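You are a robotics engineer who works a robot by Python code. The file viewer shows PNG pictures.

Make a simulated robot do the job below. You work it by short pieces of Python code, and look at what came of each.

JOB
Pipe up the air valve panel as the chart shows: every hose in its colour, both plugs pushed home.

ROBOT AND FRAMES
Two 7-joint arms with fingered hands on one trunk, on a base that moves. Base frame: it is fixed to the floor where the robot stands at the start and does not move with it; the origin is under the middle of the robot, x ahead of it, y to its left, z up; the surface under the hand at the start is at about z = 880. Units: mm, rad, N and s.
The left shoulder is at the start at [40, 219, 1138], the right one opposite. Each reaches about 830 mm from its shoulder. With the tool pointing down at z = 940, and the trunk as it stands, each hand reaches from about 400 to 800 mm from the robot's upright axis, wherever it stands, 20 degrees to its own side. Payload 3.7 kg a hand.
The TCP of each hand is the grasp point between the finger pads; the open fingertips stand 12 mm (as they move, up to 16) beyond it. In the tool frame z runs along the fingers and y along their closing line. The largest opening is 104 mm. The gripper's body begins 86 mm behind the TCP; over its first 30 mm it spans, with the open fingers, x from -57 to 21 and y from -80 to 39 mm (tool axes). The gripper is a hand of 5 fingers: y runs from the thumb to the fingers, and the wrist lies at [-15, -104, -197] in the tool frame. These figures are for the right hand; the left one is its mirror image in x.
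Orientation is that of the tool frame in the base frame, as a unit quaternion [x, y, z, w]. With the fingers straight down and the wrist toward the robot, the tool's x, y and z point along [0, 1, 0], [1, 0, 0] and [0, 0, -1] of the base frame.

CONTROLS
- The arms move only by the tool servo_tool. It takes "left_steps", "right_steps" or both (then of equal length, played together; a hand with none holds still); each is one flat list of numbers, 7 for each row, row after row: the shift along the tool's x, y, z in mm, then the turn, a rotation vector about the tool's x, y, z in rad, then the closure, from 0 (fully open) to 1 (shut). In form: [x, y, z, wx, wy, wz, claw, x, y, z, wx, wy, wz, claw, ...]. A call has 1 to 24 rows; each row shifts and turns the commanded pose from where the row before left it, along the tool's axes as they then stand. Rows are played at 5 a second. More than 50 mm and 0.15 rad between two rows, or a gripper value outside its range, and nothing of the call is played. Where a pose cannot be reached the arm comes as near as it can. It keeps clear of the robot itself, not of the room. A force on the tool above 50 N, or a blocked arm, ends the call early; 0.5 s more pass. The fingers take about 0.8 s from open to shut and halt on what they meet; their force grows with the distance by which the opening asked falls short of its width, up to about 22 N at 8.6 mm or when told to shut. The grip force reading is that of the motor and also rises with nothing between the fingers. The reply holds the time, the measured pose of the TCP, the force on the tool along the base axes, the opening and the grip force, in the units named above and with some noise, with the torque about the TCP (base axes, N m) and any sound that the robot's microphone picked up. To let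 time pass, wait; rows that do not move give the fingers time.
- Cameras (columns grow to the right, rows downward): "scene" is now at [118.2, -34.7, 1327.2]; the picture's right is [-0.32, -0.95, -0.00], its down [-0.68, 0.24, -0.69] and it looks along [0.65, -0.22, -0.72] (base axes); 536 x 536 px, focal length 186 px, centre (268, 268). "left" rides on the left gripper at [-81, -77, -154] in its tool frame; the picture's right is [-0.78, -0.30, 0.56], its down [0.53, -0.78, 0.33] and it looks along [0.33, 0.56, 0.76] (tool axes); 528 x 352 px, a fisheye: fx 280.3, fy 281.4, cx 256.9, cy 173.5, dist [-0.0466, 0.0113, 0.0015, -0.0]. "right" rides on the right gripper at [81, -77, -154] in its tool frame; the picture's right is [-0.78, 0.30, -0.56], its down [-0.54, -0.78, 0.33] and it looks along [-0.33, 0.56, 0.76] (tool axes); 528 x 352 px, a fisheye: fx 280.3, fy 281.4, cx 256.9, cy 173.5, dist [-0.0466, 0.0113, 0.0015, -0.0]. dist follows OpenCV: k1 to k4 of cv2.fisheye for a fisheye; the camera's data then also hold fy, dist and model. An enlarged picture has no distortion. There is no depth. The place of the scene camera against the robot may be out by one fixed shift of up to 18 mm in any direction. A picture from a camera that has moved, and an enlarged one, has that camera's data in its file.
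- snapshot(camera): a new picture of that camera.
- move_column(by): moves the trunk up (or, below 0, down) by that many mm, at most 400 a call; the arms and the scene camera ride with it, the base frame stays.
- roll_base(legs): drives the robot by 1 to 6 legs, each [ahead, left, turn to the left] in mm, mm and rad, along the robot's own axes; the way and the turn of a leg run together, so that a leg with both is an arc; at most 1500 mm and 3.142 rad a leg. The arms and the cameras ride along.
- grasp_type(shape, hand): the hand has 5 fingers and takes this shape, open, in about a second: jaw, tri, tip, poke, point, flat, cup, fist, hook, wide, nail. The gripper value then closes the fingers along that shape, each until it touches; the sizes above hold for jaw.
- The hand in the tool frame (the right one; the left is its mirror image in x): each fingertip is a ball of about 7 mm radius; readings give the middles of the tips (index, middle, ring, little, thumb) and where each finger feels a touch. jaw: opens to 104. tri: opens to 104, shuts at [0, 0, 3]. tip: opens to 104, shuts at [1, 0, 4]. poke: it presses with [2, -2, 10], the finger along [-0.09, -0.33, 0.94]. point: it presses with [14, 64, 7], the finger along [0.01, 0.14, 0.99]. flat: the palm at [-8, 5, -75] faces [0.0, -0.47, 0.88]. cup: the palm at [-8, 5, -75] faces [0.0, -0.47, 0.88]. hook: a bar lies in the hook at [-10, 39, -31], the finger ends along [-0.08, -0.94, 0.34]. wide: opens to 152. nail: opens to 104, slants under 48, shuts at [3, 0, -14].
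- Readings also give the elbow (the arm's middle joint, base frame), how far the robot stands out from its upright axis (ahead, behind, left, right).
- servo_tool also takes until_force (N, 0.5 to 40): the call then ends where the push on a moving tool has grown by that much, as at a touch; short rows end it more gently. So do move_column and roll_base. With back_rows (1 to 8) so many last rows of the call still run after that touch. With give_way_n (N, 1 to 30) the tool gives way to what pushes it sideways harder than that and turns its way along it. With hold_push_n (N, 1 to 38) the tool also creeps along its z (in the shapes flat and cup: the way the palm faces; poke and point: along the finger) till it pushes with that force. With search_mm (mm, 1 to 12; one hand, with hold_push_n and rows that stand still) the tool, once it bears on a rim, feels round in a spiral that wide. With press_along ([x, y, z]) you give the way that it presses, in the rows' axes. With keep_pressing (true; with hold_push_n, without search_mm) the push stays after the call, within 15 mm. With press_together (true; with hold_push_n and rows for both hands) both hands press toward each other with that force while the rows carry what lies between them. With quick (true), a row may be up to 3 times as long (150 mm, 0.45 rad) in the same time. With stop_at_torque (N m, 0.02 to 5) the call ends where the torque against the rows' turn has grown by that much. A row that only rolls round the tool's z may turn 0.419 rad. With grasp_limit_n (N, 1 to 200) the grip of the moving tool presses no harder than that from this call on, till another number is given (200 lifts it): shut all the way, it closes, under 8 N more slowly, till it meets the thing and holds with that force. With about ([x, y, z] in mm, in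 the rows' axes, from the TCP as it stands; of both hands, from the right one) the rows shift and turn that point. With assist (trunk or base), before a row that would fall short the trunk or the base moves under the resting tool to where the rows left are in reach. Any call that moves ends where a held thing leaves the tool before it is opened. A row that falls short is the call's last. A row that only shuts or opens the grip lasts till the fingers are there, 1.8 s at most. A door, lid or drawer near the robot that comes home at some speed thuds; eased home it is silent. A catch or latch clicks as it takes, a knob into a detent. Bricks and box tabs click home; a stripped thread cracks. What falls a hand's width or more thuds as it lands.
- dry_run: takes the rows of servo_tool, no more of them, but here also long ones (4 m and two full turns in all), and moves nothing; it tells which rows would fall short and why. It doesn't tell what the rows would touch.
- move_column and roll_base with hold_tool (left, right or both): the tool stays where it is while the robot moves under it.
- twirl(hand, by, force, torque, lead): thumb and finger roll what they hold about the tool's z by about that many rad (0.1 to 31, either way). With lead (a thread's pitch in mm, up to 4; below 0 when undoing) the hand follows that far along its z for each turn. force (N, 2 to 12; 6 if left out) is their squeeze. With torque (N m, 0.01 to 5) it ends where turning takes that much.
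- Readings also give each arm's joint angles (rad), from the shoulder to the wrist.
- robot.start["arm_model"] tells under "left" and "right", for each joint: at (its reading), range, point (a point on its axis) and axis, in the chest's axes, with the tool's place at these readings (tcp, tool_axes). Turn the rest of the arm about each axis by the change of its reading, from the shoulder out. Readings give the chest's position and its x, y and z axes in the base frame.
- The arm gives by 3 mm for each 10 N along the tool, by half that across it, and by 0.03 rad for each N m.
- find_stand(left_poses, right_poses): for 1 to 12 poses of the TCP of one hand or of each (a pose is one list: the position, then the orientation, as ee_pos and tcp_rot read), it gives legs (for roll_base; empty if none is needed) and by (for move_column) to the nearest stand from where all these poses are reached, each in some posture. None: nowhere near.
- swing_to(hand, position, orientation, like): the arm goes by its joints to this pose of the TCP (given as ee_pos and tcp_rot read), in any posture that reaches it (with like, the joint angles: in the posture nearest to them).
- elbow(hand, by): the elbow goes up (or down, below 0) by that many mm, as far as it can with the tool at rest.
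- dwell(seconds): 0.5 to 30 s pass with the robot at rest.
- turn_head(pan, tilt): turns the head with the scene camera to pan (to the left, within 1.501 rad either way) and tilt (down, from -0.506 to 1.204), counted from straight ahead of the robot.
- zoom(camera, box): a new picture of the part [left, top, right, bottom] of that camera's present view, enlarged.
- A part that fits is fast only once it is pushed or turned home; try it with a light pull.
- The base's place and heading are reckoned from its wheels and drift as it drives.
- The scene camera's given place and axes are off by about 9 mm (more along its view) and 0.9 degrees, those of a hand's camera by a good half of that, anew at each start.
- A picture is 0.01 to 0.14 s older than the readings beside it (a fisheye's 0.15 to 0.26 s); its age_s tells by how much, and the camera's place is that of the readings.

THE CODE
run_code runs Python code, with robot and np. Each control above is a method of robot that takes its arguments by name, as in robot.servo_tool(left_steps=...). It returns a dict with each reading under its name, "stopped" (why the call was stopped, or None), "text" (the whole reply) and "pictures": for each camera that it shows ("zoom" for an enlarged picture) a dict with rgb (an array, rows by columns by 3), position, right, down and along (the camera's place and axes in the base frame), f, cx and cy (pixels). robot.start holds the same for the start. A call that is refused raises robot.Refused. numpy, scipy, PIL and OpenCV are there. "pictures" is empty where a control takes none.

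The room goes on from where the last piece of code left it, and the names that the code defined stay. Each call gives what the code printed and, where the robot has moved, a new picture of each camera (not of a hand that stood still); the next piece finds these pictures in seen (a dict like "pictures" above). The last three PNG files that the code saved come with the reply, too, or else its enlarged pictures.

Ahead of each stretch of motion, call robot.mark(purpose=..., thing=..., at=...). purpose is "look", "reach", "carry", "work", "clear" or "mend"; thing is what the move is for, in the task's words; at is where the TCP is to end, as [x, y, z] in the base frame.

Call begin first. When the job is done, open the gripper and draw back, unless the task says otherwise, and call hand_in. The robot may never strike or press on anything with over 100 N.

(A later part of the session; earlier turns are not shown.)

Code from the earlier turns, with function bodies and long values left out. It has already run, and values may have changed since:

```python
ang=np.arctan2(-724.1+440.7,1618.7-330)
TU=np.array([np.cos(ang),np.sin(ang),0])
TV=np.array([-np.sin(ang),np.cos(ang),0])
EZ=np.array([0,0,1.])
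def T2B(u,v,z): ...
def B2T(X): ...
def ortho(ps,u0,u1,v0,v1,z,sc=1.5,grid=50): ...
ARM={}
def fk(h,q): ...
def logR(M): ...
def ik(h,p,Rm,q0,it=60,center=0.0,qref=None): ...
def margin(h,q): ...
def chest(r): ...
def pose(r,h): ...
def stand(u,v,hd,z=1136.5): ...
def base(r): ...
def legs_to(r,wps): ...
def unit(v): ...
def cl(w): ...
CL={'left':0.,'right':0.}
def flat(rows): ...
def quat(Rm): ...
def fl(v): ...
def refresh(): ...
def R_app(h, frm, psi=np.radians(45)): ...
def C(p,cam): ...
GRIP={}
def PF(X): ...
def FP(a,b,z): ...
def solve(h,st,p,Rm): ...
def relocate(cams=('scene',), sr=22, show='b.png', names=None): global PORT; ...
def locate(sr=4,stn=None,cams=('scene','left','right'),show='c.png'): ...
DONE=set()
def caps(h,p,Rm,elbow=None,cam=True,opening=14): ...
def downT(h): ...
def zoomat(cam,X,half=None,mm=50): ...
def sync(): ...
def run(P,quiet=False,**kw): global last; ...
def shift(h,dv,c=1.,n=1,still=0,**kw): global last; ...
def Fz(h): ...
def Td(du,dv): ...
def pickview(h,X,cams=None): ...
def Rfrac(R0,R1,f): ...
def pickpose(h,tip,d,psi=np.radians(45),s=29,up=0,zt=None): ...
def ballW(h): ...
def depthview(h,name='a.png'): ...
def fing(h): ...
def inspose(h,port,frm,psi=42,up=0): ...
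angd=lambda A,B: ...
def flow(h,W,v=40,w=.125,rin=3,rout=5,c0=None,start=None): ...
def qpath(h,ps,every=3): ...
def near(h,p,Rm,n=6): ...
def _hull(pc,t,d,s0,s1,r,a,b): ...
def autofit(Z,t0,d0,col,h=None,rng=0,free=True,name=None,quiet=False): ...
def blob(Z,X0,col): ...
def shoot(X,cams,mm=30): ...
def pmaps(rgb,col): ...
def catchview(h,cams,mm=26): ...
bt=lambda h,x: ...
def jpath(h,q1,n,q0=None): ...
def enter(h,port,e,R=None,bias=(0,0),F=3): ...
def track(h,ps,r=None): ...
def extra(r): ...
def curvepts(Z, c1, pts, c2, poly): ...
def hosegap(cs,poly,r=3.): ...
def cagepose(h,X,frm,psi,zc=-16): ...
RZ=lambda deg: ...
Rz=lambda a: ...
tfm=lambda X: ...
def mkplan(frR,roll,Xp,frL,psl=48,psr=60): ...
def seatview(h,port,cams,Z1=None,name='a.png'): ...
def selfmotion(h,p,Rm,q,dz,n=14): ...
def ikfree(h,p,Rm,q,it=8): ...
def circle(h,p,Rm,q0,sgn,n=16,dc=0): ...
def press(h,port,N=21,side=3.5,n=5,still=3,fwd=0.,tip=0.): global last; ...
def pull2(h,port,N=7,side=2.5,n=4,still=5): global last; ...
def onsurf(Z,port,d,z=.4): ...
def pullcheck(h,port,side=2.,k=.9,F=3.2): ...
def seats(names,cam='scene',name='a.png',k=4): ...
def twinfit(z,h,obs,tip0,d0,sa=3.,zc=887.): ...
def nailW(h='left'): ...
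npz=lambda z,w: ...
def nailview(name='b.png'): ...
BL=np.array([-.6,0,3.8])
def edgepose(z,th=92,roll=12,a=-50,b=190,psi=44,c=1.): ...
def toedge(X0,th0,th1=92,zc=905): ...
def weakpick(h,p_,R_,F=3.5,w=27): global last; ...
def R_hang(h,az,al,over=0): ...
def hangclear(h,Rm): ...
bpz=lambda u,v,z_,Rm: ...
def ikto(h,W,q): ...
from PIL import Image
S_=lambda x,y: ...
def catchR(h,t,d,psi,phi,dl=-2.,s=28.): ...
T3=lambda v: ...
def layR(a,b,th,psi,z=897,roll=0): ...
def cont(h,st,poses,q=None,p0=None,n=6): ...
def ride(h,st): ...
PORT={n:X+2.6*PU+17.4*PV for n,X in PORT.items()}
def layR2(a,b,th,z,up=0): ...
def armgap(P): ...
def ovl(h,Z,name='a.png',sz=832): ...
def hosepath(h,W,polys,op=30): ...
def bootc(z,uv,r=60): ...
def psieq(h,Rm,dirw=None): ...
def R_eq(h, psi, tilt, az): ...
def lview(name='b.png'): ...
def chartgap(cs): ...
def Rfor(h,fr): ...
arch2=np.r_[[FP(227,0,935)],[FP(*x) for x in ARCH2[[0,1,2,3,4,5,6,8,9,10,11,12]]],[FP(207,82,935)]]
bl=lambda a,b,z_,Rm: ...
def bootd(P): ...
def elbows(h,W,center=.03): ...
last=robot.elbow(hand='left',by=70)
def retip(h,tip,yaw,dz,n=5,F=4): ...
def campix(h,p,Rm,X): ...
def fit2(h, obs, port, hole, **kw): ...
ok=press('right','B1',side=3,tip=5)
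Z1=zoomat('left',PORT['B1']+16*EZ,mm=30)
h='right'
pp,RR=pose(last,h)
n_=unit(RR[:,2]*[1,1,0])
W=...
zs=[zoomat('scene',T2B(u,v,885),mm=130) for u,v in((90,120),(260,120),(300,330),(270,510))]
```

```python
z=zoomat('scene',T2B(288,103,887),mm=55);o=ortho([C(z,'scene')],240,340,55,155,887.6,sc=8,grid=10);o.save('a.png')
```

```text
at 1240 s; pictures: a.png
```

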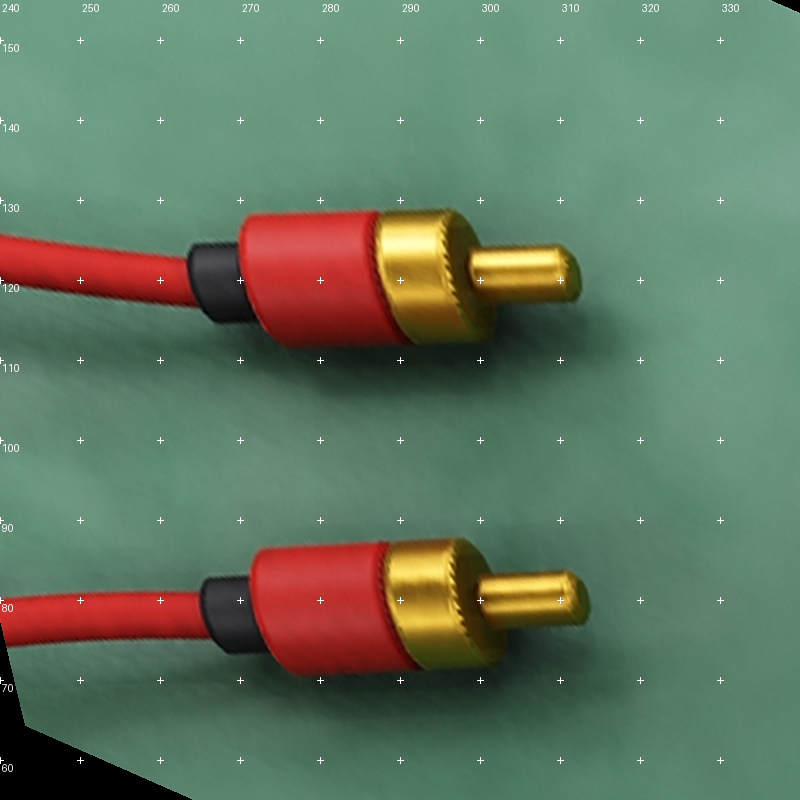

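```python
h='left';c,Cm=chest(last);pp,RR=pose(last,h)
tipR4=T2B(311.6,121,887.6);dR4=Td(np.cos(np.radians(1.6)),np.sin(np.radians(1.6)))
p_,R_=pickpose(h,tipR4,dR4,np.radians(44),s=29.5,zt=881.5);print(B2T(p_),B2T(pp),np.degrees(np.linalg.norm(logR(RR.T@R_))),np.round(last['left_joint angles'],2))
W=flow(h,[(T2B(400,195,1010),Rfrac(RR,R_,.55),cl(27)),(p_+65*EZ+15*TU+10*TV,Rfrac(RR,R_,.95),cl(27)),(p_+18*EZ,R_,cl(27))],v=34,rin=2,rout=4);print(len(W));qpath(h,W);elbows(h,W,0.);hosepath(h,W,[arch2],op=27)
E=edgepose(896,33,8,-51,95,41);print(cont(h,(c,Cm),[W[-1][:2],E[:2]]))
```

```text
[279.8 120.1 892.4] [ 543.   281.1 1038.9] 117.85183801778066 [ 0.4  1.  -0.1  2.   1.2 -1.   0.1]
21
    0 [ 539  279 1039] [ 0.43  1.03 -0.12  1.96  1.24 -0.95  0.02] m 0.56 e 0
    3 [ 498  254 1034] [ 0.11  1.11  0.15  1.95  1.68 -0.87 -0.57] m 0.56 e 0
    6 [ 453  227 1025] [-0.05  1.    0.42  1.9   1.95 -1.14 -1.12] m 0.62 e 0
    9 [ 408  200 1012] [-0.1   0.95  0.55  1.81  2.1  -1.47 -1.53] m 0.54 e 0
    12 [360 171 998] [-0.16  0.96  0.62  1.73  2.18 -1.78 -1.92] m 0.23 e 0
    15 [313 142 975] [-0.32  1.01  0.69  1.7   2.2  -1.98 -2.32] m 0.03 e 0
    18 [284 123 928] [-0.53  1.04  0.71  1.68  2.13 -1.98 -2.69] m 0.03 e 0
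    20 [280 120 910] [-0.54  1.02  0.68  1.67  2.08 -1.98 -2.77] m 0.03 e 0
[[ 153  111  105  105  101   79   59]
 [  62   28   -1  -14  -20  -35  -55]
 [1033 1041 1015 1003 1003 1022 1041]]
[[119 123 130 138 148 159 172 185 200 216 233 252 272 292 312 332 350 363
  374 380 382]
 [986 992 997 995 987 976 967 961 956 954 954 955 957 958 959 975 988 975
  954 941 936]]
([0.03, 0.12], array([-0.2,  0.9,  0.3,  1.8,  2. , -1.4, -2.2]))
at 1240 s; pictures: none, as the robot has not moved
```

```python
def fam(h,p,Rm,st,seeds):
    for s_ in seeds:
        q,e,er=ik(h,st[1].T@(p-st[0]),st[1].T@Rm,np.array(s_,float),it=80,center=0.)
        print('  ',np.round(q,2),'e %.1f m %.2f'%(e,margin(h,q)),'elbow',B2T(st[0]+st[1]@fk(h,q)[2][3]).round())
print(ARM['left']['rng'].round(2).tolist())
SE=[(0.5,1.5,-.9,1.5,-.5,1.3,0),(0.3,1.2,-.4,1.6,-.8,1.5,0),(0,1.1,0,1.6,-1,1.7,.3),(.9,1.4,-1.4,1.6,-.3,1.3,-.3)]
for st_ in((c,Cm),stand(420,-321,55,1176),stand(400,-321,40,1176)):
    print('stand');fam(h,p_,R_,st_,SE);print('  edge');fam(h,*E[:2],st_,SE[:2])
```

```text
[[-1.15, 2.97], [-0.4, 2.57], [-2.57, 2.57], [0.03, 2.51], [-2.86, 2.86], [-2.01, 2.01], [-3.0, 3.0]]
stand
   [ 0.3  1.8 -1.   1.6 -0.4  1.4 -0.2] e 0.0 m 0.60 elbow [  63.   11. 1228.]
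   [-0.3  1.9 -0.7  1.6 -0.2  1.3 -0.5] e 0.0 m 0.63 elbow [ 101.   44. 1270.]
   [-0.7  1.1  0.7  1.6 -1.   1.8  0.2] e 0.0 m 0.21 elbow [  44.  -52. 1080.]
   [ 0.9  1.8 -1.5  1.6 -0.6  1.5 -0.1] e 0.0 m 0.54 elbow [  50.   -5. 1202.]
  edge
   [ 0.4  1.6 -0.9  1.8 -0.3  0.9  0.3] e 0.0 m 0.76 elbow [  74.   32. 1166.]
   [-0.2  1.6 -0.3  1.8 -0.3  0.9  0.3] e 0.0 m 0.76 elbow [  73.   31. 1164.]
stand
   [ 0.4  1.7 -1.   1.7 -0.5  1.3 -0. ] e 0.0 m 0.69 elbow [   3.   20. 1200.]
   [-0.3  1.9 -0.5  1.7 -0.3  1.2 -0.2] e 0.0 m 0.72 elbow [  31.   45. 1245.]
   [-0.6  1.2  0.4  1.7 -0.9  1.6  0.3] e 0.0 m 0.36 elbow [  -8.  -27. 1076.]
   [ 0.9  1.7 -1.4  1.7 -0.6  1.4  0.1] e 0.0 m 0.65 elbow [  -3.   13. 1184.]
  edge
   [ 0.5  1.4 -0.9  1.8 -0.5  0.8  0.6] e 0.0 m 0.72 elbow [  32.   51. 1126.]
   [ 0.1  1.3 -0.4  1.8 -0.7  0.9  0.7] e 0.0 m 0.72 elbow [  29.   37. 1092.]
stand
   [ 0.2  2.  -1.3  1.9 -0.1  1.2 -0.5] e 0.0 m 0.56 elbow [  79.   83. 1291.]
   [-0.1  2.1 -1.2  1.9  0.1  1.2 -0.7] e 0.0 m 0.51 elbow [ 113.  104. 1308.]
   [-0.9  0.8  0.9  1.9 -1.   1.8  0.4] e 0.0 m 0.20 elbow [  10.  -39. 1049.]
   [ 0.7  2.  -1.6  1.9 -0.3  1.2 -0.3] e 0.0 m 0.58 elbow [  39.   54. 1257.]
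  edge
   [ 0.4  1.8 -1.1  1.9  0.2  0.7 -0.1] e 0.0 m 0.59 elbow [  77.  104. 1231.]
   [-0.   1.9 -0.9  1.9  0.4  0.7 -0.3] e 0.0 m 0.59 elbow [ 100.  117. 1255.]
at 1240 s; pictures: none, as the robot has not moved
```

```python
for u,v,hd in((380,-321,55),(340,-321,55),(340,-321,62),(300,-321,55)):
    st_=stand(u,v,hd,1176);print('stand',u,v,hd);fam(h,p_,R_,st_,SE[:1]);fam(h,*E[:2],st_,SE[:1])
    print('   M1 L',[round(float(solve('left',st_,*inspose('left','M1',fr,38))[0]),2) for fr in(-105,-85)],'P1 R',round(float(solve('right',st_,*inspose('right','P1',20,42))[0]),2),
      'catch',[round(float(solve('right',st_,X,R_app('right',55,np.radians(42)))[0]),2) for X in(FP(-70,20,1050),FP(20,0,1050))],'PUSH2',round(float(solve('left',st_,*inspose('left','PUSH2',-102,33))[0]),2),'A1',round(float(solve('right',st_,*inspose('right','A1',22,42))[0]),2))
```

```text
stand 380 -321 55
   [ 0.5  1.6 -0.9  1.8 -0.6  1.3  0.1] e 0.0 m 0.73 elbow [ -31.   30. 1176.]
   [ 0.6  1.3 -0.9  1.8 -0.7  0.8  0.7] e 0.0 m 0.73 elbow [  12.   64. 1101.]
   M1 L [0.41, 0.34] P1 R 0.42 catch [0.4, 0.53] PUSH2 0.6 A1 0.52
stand 340 -321 55
   [ 0.5  1.5 -0.9  1.8 -0.7  1.2  0.3] e 0.0 m 0.70 elbow [ -60.   42. 1149.]
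   [ 0.7  1.2 -1.   1.8 -0.8  0.7  0.8] e 0.0 m 0.75 elbow [  -2.   78. 1081.]
   M1 L [0.51, 0.33] P1 R 0.48 catch [0.5, 0.55] PUSH2 0.6 A1 0.57
stand 340 -321 62
   [ 0.6  1.3 -0.9  1.7 -0.8  1.4  0.4] e 0.0 m 0.62 elbow [ -64.   23. 1096.]
   [ 0.8  1.  -1.   1.7 -1.   0.8  0.9] e 0.0 m 0.85 elbow [   3.   61. 1052.]
   M1 L [0.6, 0.39] P1 R 0.43 catch [0.47, 0.44] PUSH2 0.44 A1 0.46
stand 300 -321 55
   [ 0.6  1.4 -0.9  1.8 -0.8  1.2  0.4] e 0.0 m 0.70 elbow [ -83.   55. 1121.]
   [ 0.8  1.1 -1.   1.7 -0.9  0.7  1. ] e 0.0 m 0.78 elbow [ -12.   92. 1066.]
   M1 L [0.6, 0.35] P1 R 0.55 catch [0.56, 0.59] PUSH2 0.49 A1 0.6
at 1240 s; pictures: none, as the robot has not moved
```

```python
lg=legs_to(last,[(340,-321,58)]);print(lg)
robot.mark(purpose='reach',thing='red hose for M1-P1',at=fl(p_))
last=robot.roll_base(legs=lg);print(last['stopped'],extra(last));sync();c,Cm=chest(last)
print(B2T(c),np.degrees(base(last)[1]-ang),B2T(pose(last,'left')[0]),B2T(pose(last,'right')[0]))
relocate(show='c.png',sr=12)
```

```text
[[-79.6422151943517, 119.45197721006602, 0.04790795223404365]]
None []
[ 342.3 -320.3 1179.3] 57.890682389476744 [ 371.1  280.3 1037.6] [ 565.7   45.9 1040.5]
coarse: score 197 th 0.003 shift 1.0 0.0
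at 1242 s; pictures: scene, right, left, c.png
```

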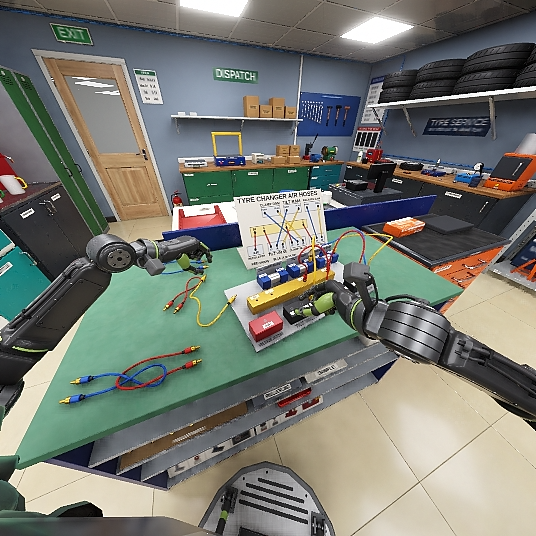

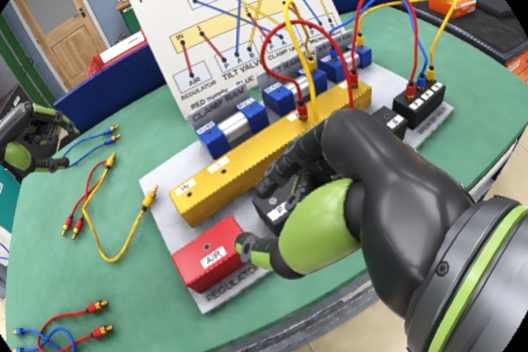

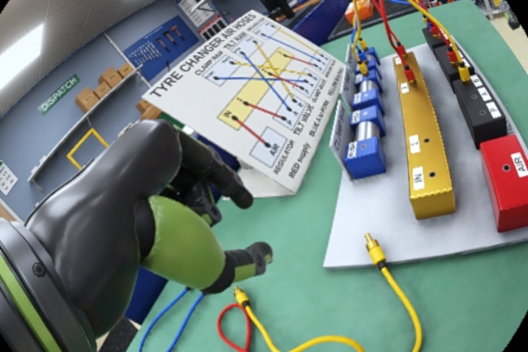

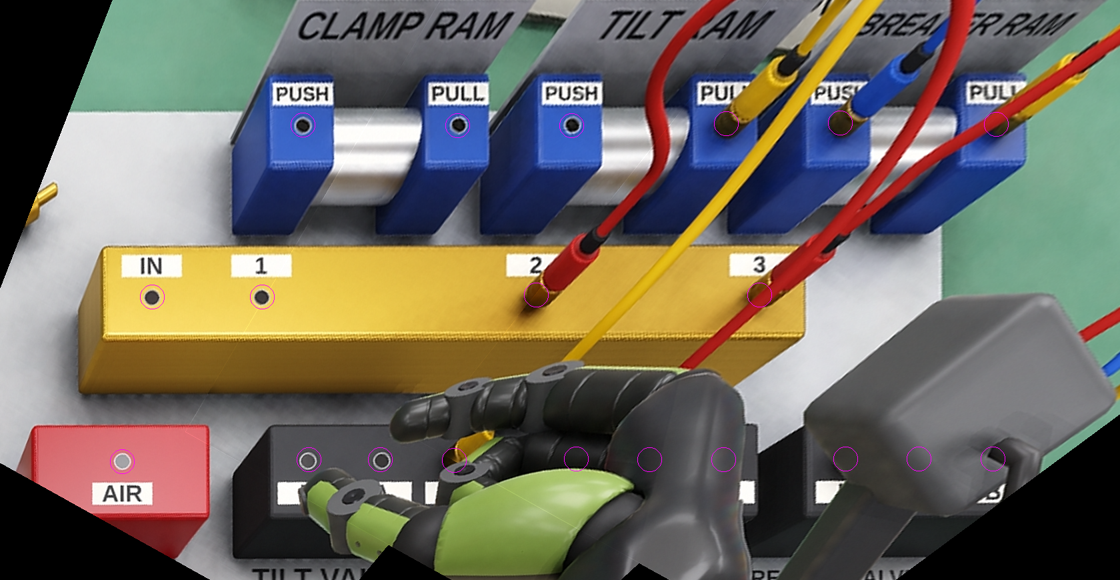

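```python
good=locate(show=None)
zs=[zoomat('scene',T2B(u,v,885),mm=110) for u,v in((70,110),(230,110))];o=ortho([C(z,'scene') for z in zs],-40,340,10,190,885,sc=4,grid=50)
z=zoomat('scene',T2B(288,103,887),mm=55);o2=ortho([C(z,'scene')],250,330,100,140,887.6,sc=10,grid=10);im=Image.new('RGB',(o.width,o.height+o2.height));im.paste(o,(0,0));im.paste(o2,(0,o.height));im.save('a.png')
c,Cm=chest(last);p_,R_=pickpose(h,T2B(311.6,121,887.6),Td(1,.028),np.radians(44),s=29.5,zt=881.5)
q1,e,er=ik(h,Cm.T@(p_+55*EZ-c),Cm.T@R_,np.array([.6,1.35,-.9,1.8,-.7,1.2,.3]),it=80,center=0.);print(np.round(q1,2),e,B2T(c+Cm@fk(h,q1)[2][3]))
J=jpath(h,q1,8);print([B2T(a).round().astype(int).tolist() for a,b,_ in J]);print([round(min(min(x[2],y[2])-r for x,y,r in caps(h,a,b,opening=27))) for a,b,_ in J])
```

```text
refine th -0.0021 shift [-0.2 -0.3] s A1 0.9 0.1 | s AIR 0.2 0.1 | s IN 0.0 -0.0 | s M1 -0.3 0.1 | s P1 -0.3 -0.4 | s PULL1 0.5 0.8 | s PUSH1 -0.0 -0.0 | s PUSH2 -0.0 0.8 | l AIR -1.5 0.9 | l IN -2.5 -0.2 | r AIR 0.7 -0.2 | r B2 0.2 -0.2 | r IN 0.5 -0.5 | r M1 0.2 -0.4 | r P1 0.0 -1.0 | r PULL1 0.7 0.3 | r PUSH1 0.5 -0.4 | r PUSH2 0.3 0.3
[ 0.7  1.5 -0.9  1.8 -0.7  1.4  0.5] 1.7410823400302791e-06 [ -71.    29.7 1147.9]
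[[372, 330, 1073], [377, 351, 1114], [389, 341, 1147], [404, 306, 1156], [412, 256, 1134], [401, 202, 1082], [358, 155, 1013], [280, 120, 947]]
[1050, 1090, 1070, 1045, 1017, 993, 978, 937]
at 1242 s; pictures: a.png
```

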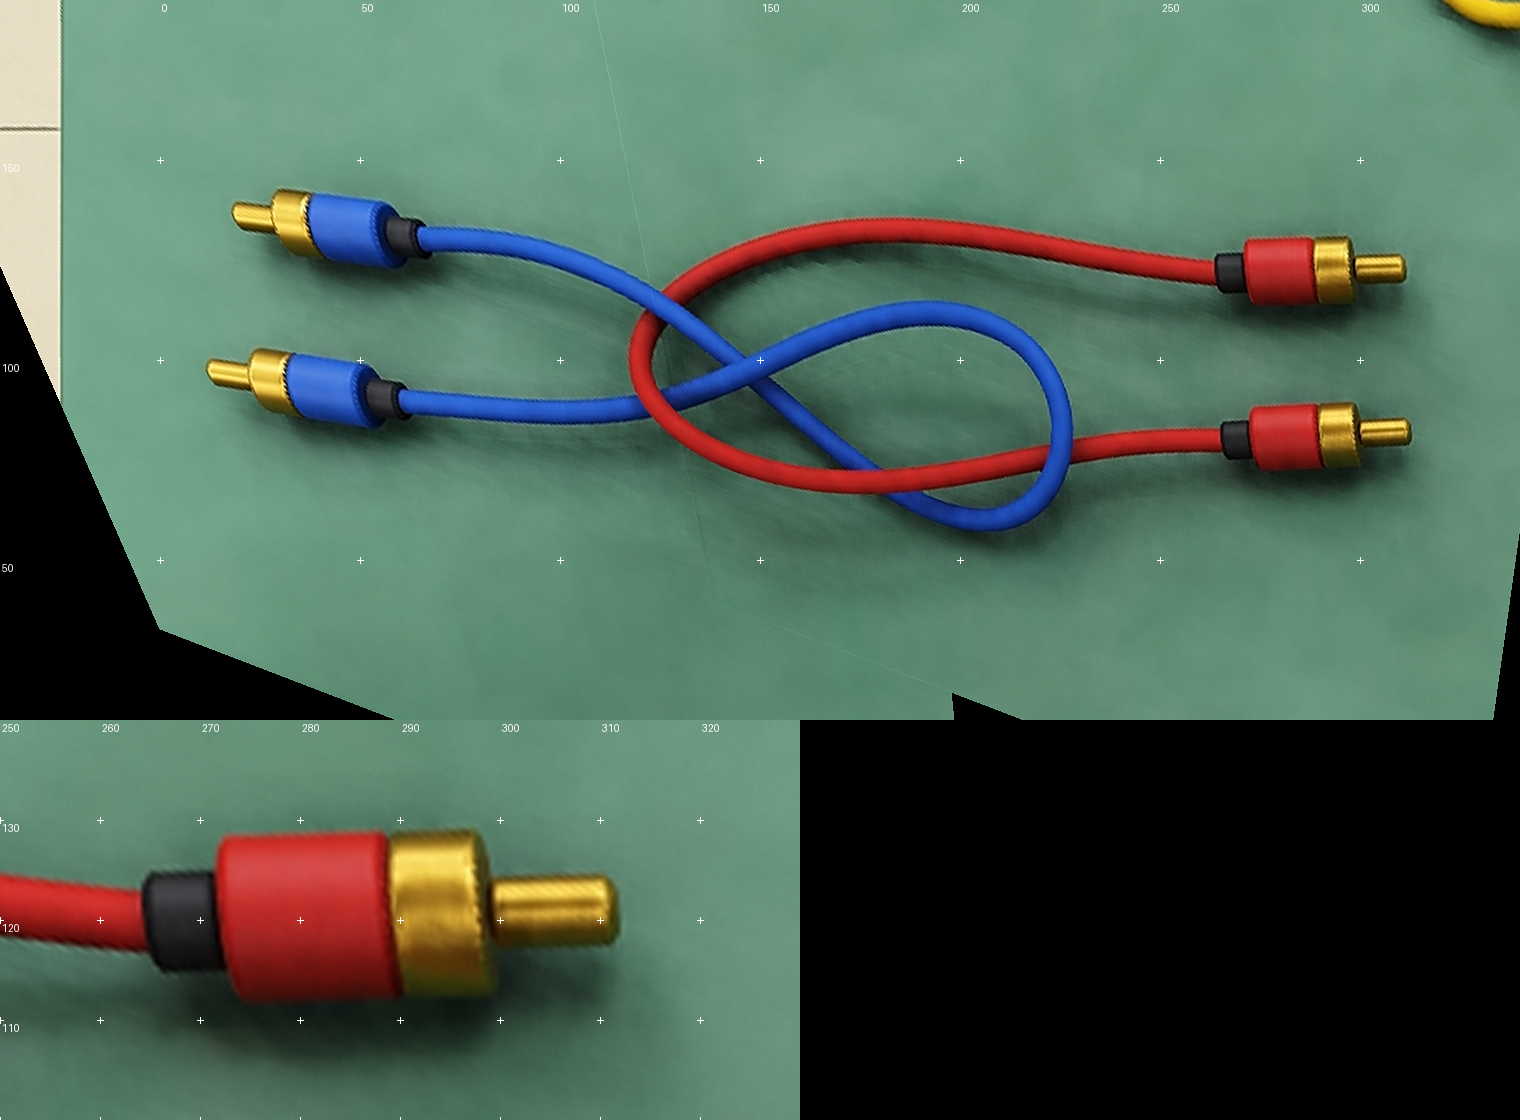

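```python
robot.mark(purpose='reach',thing='red hose for M1-P1',at=fl(p_))
last=robot.swing_to(hand=h,position=fl(p_+26*EZ),orientation=[float(x) for x in quat(R_)],like=[float(x) for x in q1]);print(last['stopped'],extra(last));sync();c,Cm=chest(last)
print(np.round(last['left_joint angles'],2),B2T(pose(last,h)[0]),B2T(np.array(last['left_elbow'])),c[2])
pickview(h,T2B(285,120.5,887.6))
```

```text
None []
[ 0.6  1.4 -0.9  1.8 -0.7  1.3  0.4] [279.7 118.8 917.8] [ -67.7   31.6 1138.2] 1178.5
index [283.2  98.1 915.5] thumb [282.5 140.3 915.9]
at 1245 s; pictures: scene, left, a.png
```

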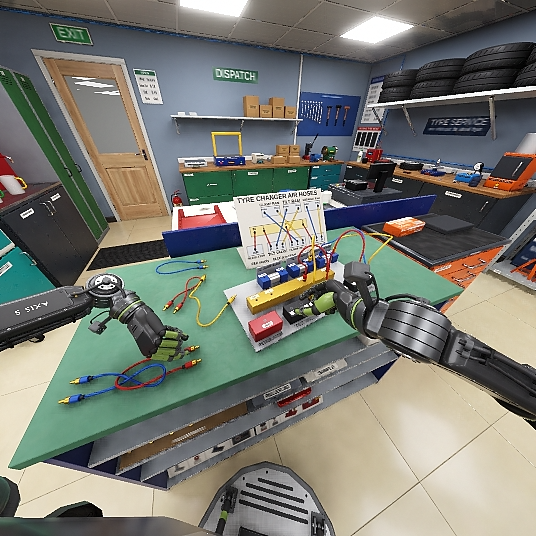

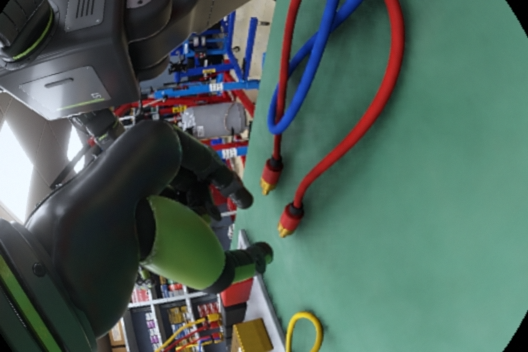

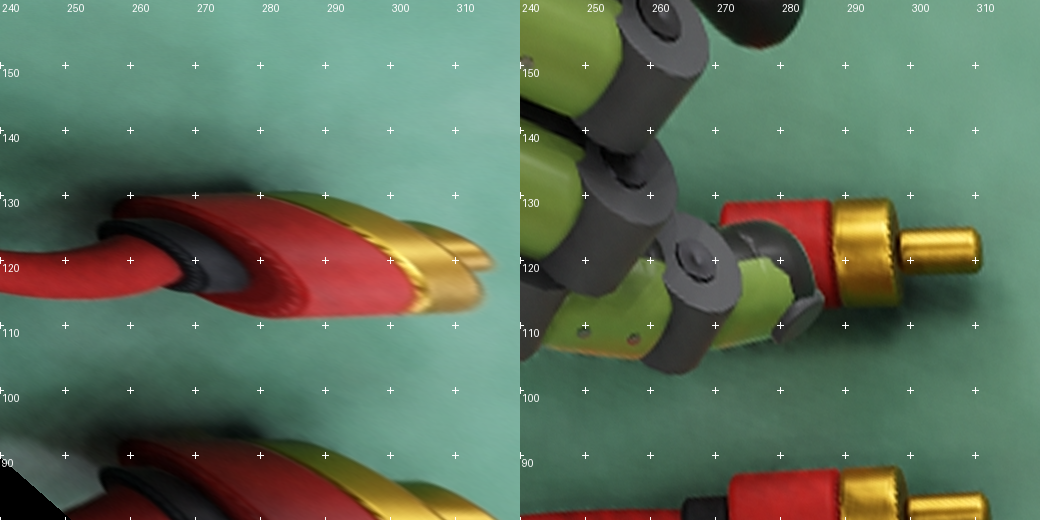

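```python
weakpick(h,p_+.8*TV,R_,w=24);z=depthview(h)
```

```text
Traceback (most recent call last):
  File "code545", line 1, in <module>
    weakpick(h,p_+.8*TV,R_,w=24);z=depthview(h)
    ~~~~~~~~^^^^^^^^^^^^^^^^^^^^
  File "code437", line 5, in weakpick
    last=robot.servo_tool(**{h+'_steps':flat([[0,0,0,0,0,0,cl(w)]]*3)},hold_push_n=3,press_along=downT(h));ex=extra(last);sync();print(ex,B2T(ballW(h)),Fz(h),last[h+'_touch'])
                                                                                                                                                              ~~~~^^^^^^^^^^^^
KeyError: 'left_touch'
at 1248 s; pictures: scene, left
```

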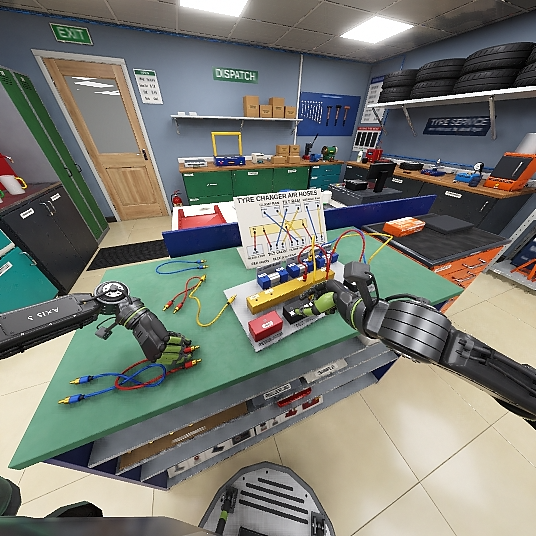

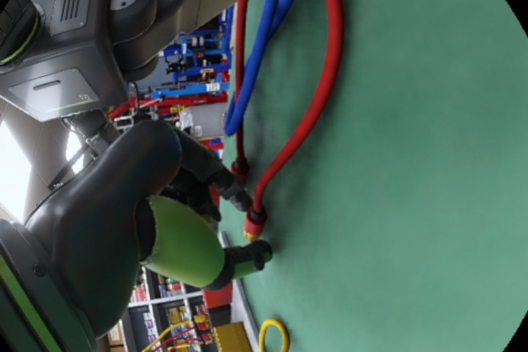

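```python
print(extra(last),B2T(ballW(h)),Fz(h),last['text'][:600]);fing(h);z=depthview(h)
```

```text
[] [282.1 121.3 889.4] -0.27 t: 1247.6
left_ee_pos: [632.0, -384.4, 892.7]
left_tcp_rot: [0.917, -0.083, 0.39, 0.036]
left_ft_force: [0.1, 0.4, 0.1]
left_mean force: [-0.01, -0.41, -0.27]
left_torque: [-0.04, 0.0, 0.0]
left_grip_width: 21.4
left_finger_force: 0.1
left_shape: tip
left_fingertips: [[-1.1, 18.9, 4.4], [7.7, -3.9, -47.0], [24.8, -6.5, -54.5], [36.6, -7.4, -61.6], [0.1, -19.4, 2.9]]
left_joint angles: [0.586, 1.401, -0.916, 1.77, -0.757, 1.312, 0.349]
left_elbow: [277.0, -403.7, 1131.3]
right_ee_pos: [894.8, -518.9, 1040.4]
right_tcp_rot: [0.421, 0.806, 0.183, -0.375]
right_ft_force: [0.8, 0.3, -0.2]
right_mea
  left tips [-1.1, 18.9, 4.4]  [0.1, -19.4, 2.9] touch None w 21.4 ff 0.1 F [0.1, 0.4, 0.1]
at 1248 s; pictures: a.png
```

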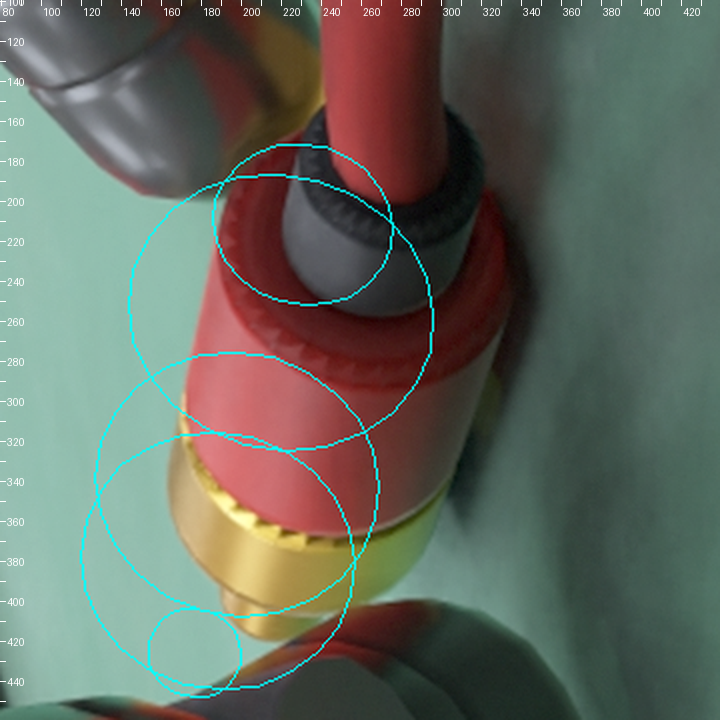

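```python
def weakclose(h,w=24,F=3.5):
    global last
    for k in range(3):
        last=robot.servo_tool(**{h+'_steps':flat([[0,0,0,0,0,0,cl(w)]]*3)},hold_push_n=3,press_along=downT(h));ex=extra(last);sync();print(ex,B2T(ballW(h)),Fz(h),last.get(h+'_touch'))
        if Fz(h)>1.2: break
    last=robot.servo_tool(**{h+'_steps':flat([[0,0,0,0,0,0,1.]]*2)},grasp_limit_n=F);CL[h]=1.;ex=extra(last);sync();print(ex,B2T(ballW(h)));fing(h)
weakclose(h);z=depthview(h)
```

```text
[] [282.2 122.1 888. ] 1.6 [[-2.0, 20.9, 11.7], None, None, None, [-2.5, -23.1, 11.3]]
[] [283.7 120.  888.7]
  left tips [-0.4, 13.0, 5.6]  [0.5, -11.8, 4.2] touch [[-1.6, 14.8, 11.6], None, None, None, [-1.4, -6.2, 4.4]] w 3.3 ff 3.2 F [-2.1, -2.0, 8.0]
at 1250 s; pictures: scene, left, a.png
```

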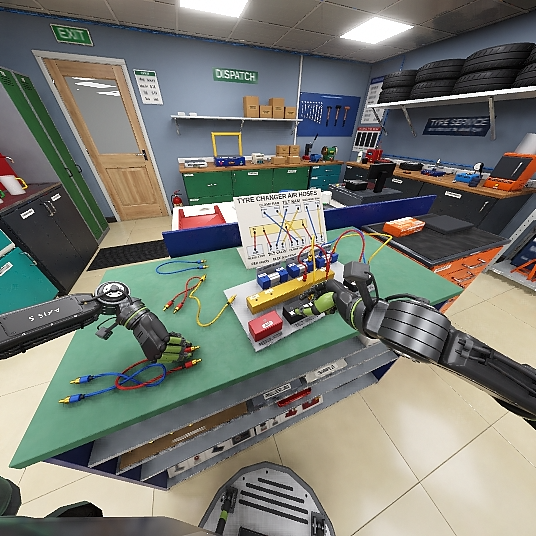

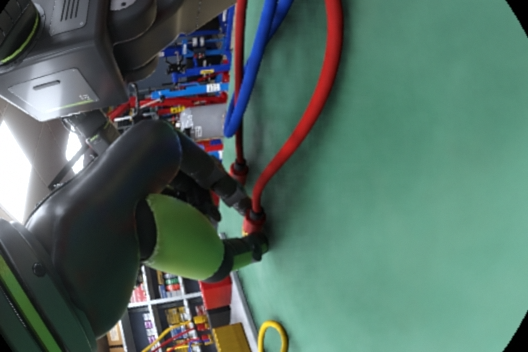

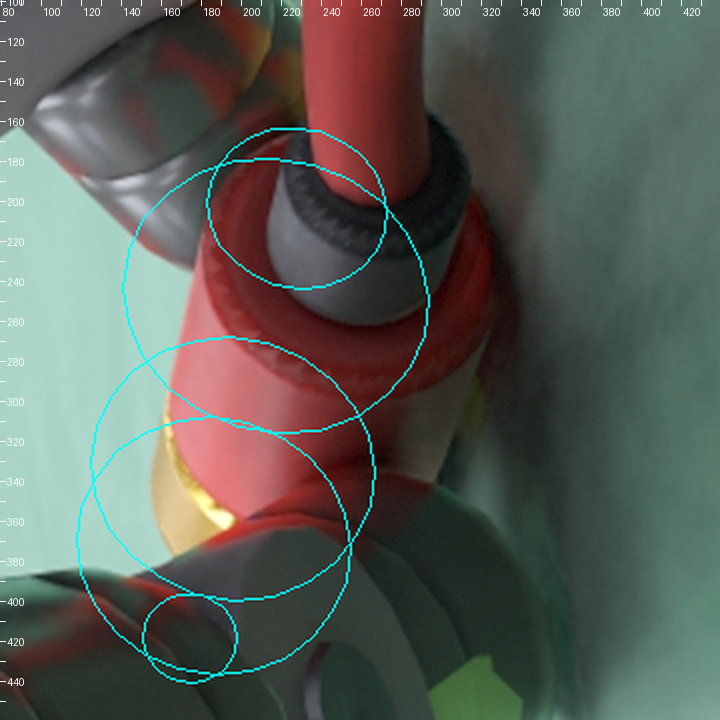

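```python
robot.mark(purpose='carry',thing='red hose for M1-P1, to the plate edge for a deeper pinch',at=fl(edgepose(896,33,8,-51,95,41)[0]))
shift(h,5*EZ,n=2,still=2);fing(h);print(B2T(ballW(h)))
shift(h,6*EZ,n=2,still=1);fing(h);print(B2T(ballW(h)));z=depthview(h)
```

```text
left tips [-0.6, 11.0, 4.6]  [0.1, -12.8, 2.6] touch [[-0.4, 6.0, 5.8], None, None, None, [-0.6, -7.9, 4.7]] w 3.1 ff 3.4 F [-0.4, -0.1, -0.6]
[282.4 121.5 889.3]
  left tips [-0.6, 11.0, 4.6]  [0.1, -12.8, 2.6] touch [[-0.7, 6.5, 6.5], None, None, None, [-1.5, -8.7, 5.5]] w 3.1 ff 2.9 F [-0.5, 0.1, 0.0]
[281.4 120.7 896.8]
at 1252 s; pictures: scene, left, a.png
```

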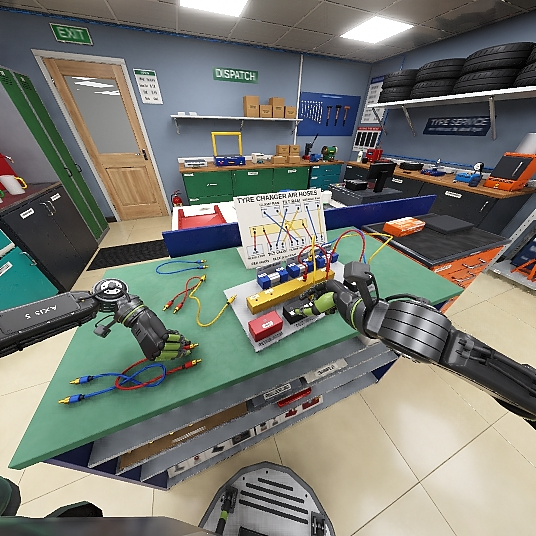

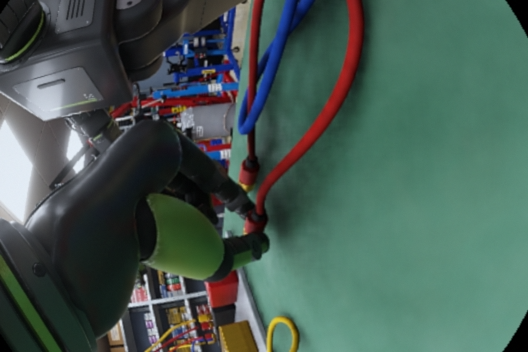

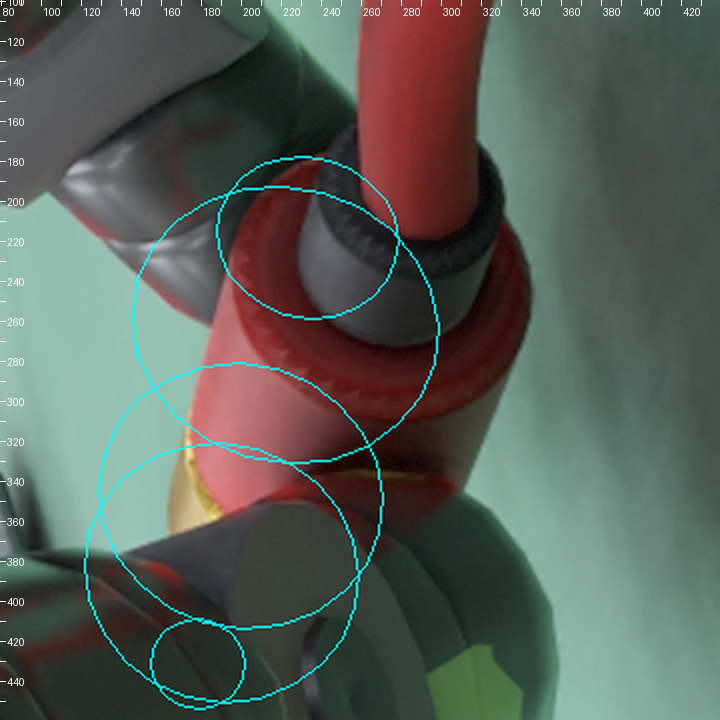

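```python
X0=ballW(h);X1=FP(-51,95,902);W=[]
for f,z_ in((.3,898),(.7,902)):
    pe=edgepose(900,1.6+(32-1.6)*min(1,f*1.3),8*f,-51,95,44-3*f);X=X0+(X1-X0)*f-4*TV;X[2]=z_;W.append((X-pe[1]@BL,pe[1],1.))
W=flow(h,W+[edgepose(902,32,8,-51,95,41)],v=16,w=.07,rin=3,rout=4);track(h,W);print(len(W))
run({h:W});fing(h);print(PF(ballW(h)));z=depthview(h,'a.png');refresh()
zs=[zoomat('scene',T2B(u,v,885),mm=120) for u,v in((130,110),(330,150))];ortho([C(z_,'scene') for z_ in zs],0,470,10,270,885,sc=3,grid=50).save('b.png')
```

```text
track left end [ 0.73  1.1  -0.95  1.72 -0.9   0.81  0.9 ] min margin 0.67 maxerr 0.0 elbow over table z 1066
15
   left err [ 1.9  1.3 -0.5] rot 0.013
  left tips [-0.6, 11.0, 4.6]  [0.1, -12.8, 2.6] touch [[-0.7, 5.8, 5.7], None, None, None, [-1.7, -8.2, 4.9]] w 3.2 ff 3.0 F [-0.9, 0.1, -0.6]
[-49.1  96.4 901.5]
at 1255 s; pictures: scene, left, a.png, b.png
```

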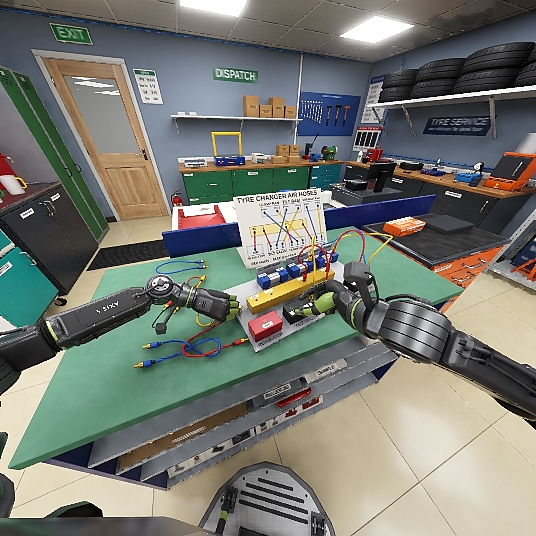

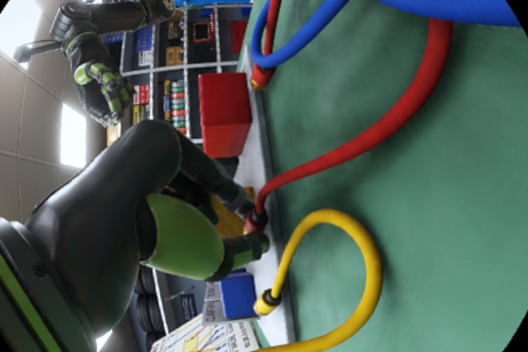

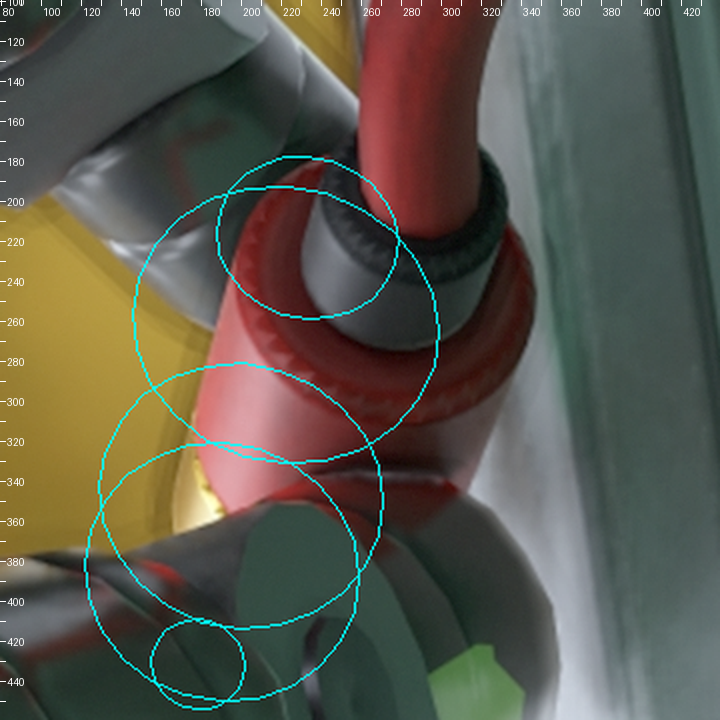

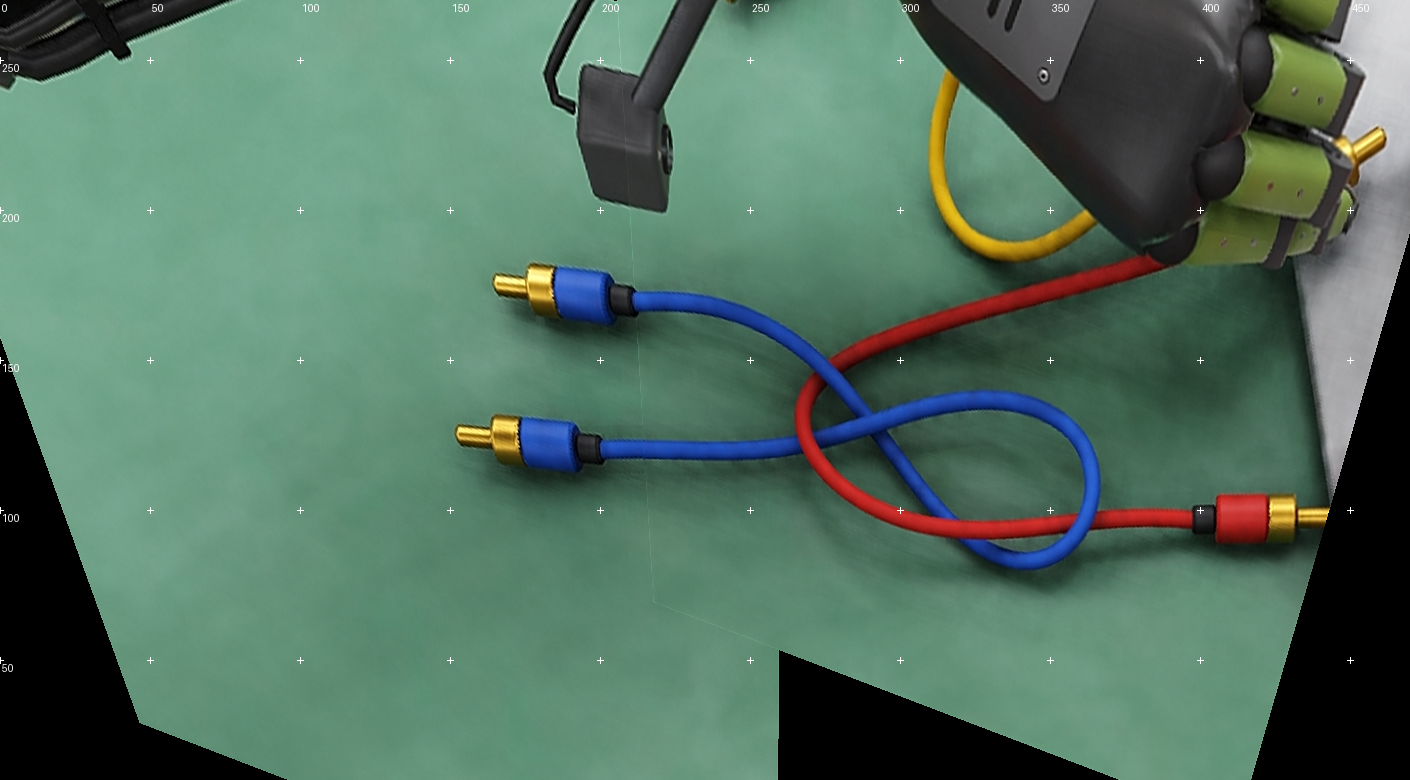

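```python
W=[edgepose(900,24,4,-58,94,41),edgepose(898.5,16,0,-66,92,41),edgepose(896,16,0,-66,92,41),edgepose(894,16,0,-66,92,41)]
run({h:flow(h,W,v=6,w=.07,rin=1,rout=2)});fing(h);print(PF(ballW(h)));z=depthview(h,'a.png')
zs=zoomat('scene',FP(-62,92,893),mm=35);Image.fromarray(zs['rgb']).resize((800,800),Image.LANCZOS).save('b.png')
```

```text
left err [-0.7 -1.4  2.5] rot 0.006
  left tips [-0.6, 11.0, 4.6]  [1.1, -13.0, 2.5] touch [[-1.6, 6.0, 5.6], None, None, None, [-0.1, -6.8, 4.0]] w 3.2 ff 3.3 F [-1.0, 0.3, 1.9]
[-66.7  90.5 896.5]
at 1257 s; pictures: scene, left, a.png, b.png
```

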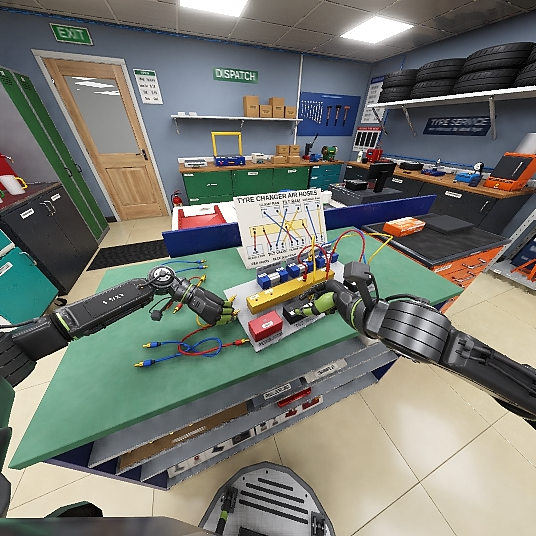

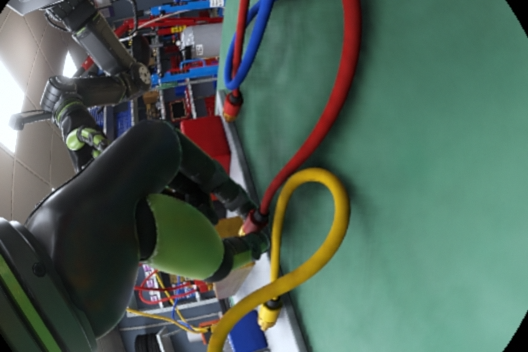

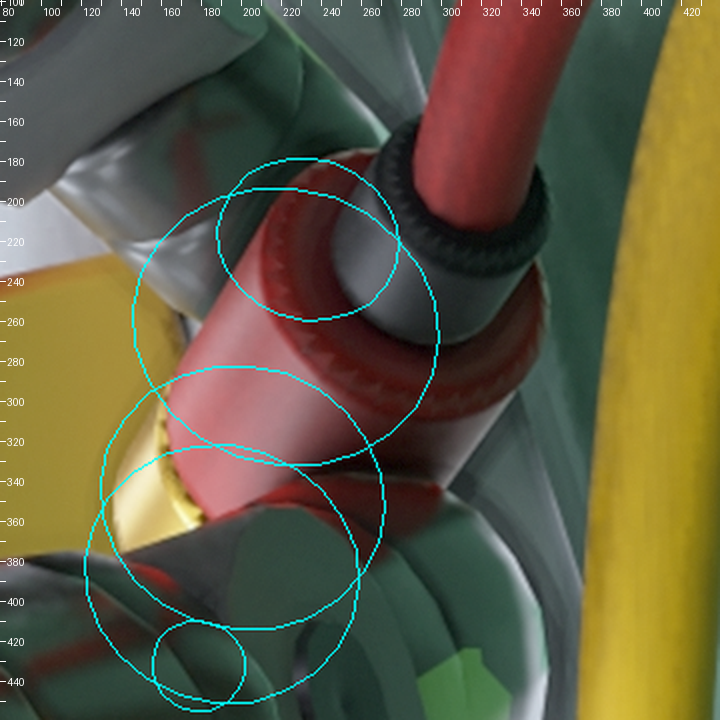

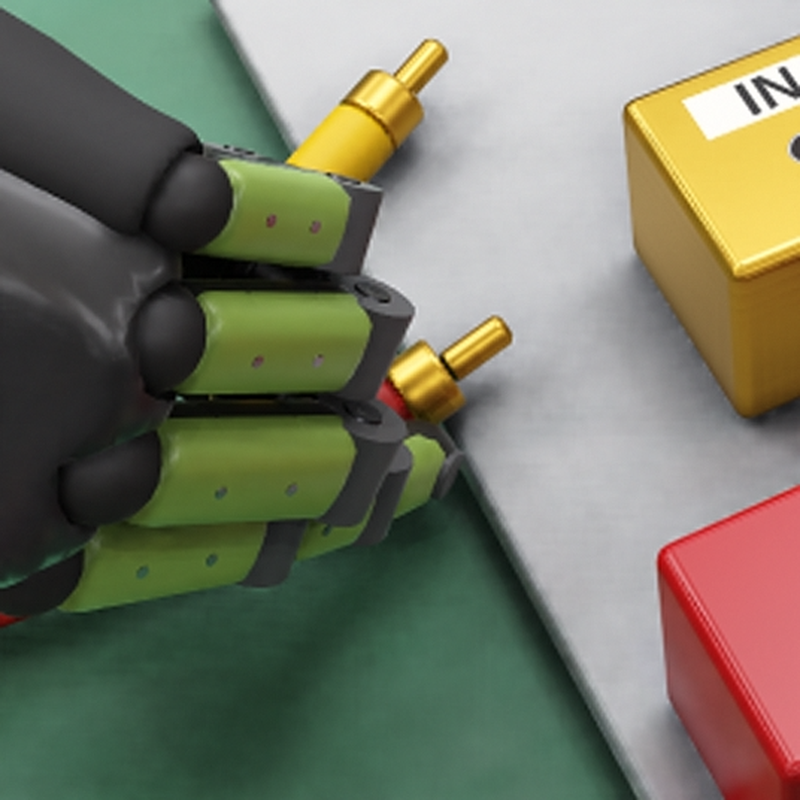

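```python
robot.mark(purpose='work',thing='red hose for M1-P1: seat the plug deeper in the pinch',at=fl(edgepose(891,16,0,-66,92,41)[0]))
last=robot.servo_tool(left_steps=flat([[0,0,0,0,0,0,cl(21)]]),grasp_limit_n=200);sync();CL[h]=cl(21)
shift(h,-2.5*EZ,c=cl(21),n=1,still=2);fing(h);print(PF(ballW(h)));z=depthview(h,'a.png')
zs=zoomat('scene',FP(-62,92,893),mm=35);Image.fromarray(zs['rgb']).resize((800,800),Image.LANCZOS).save('b.png')
```

```text
left tips [0.8, 17.3, 4.0]  [0.0, -19.6, 2.9] touch [[3.6, 19.5, 10.9], None, None, None, None] w 22.3 ff 0.0 F [0.1, -1.1, 1.2]
[-67.1  91.4 892.2]
at 1260 s; pictures: scene, left, a.png, b.png
```

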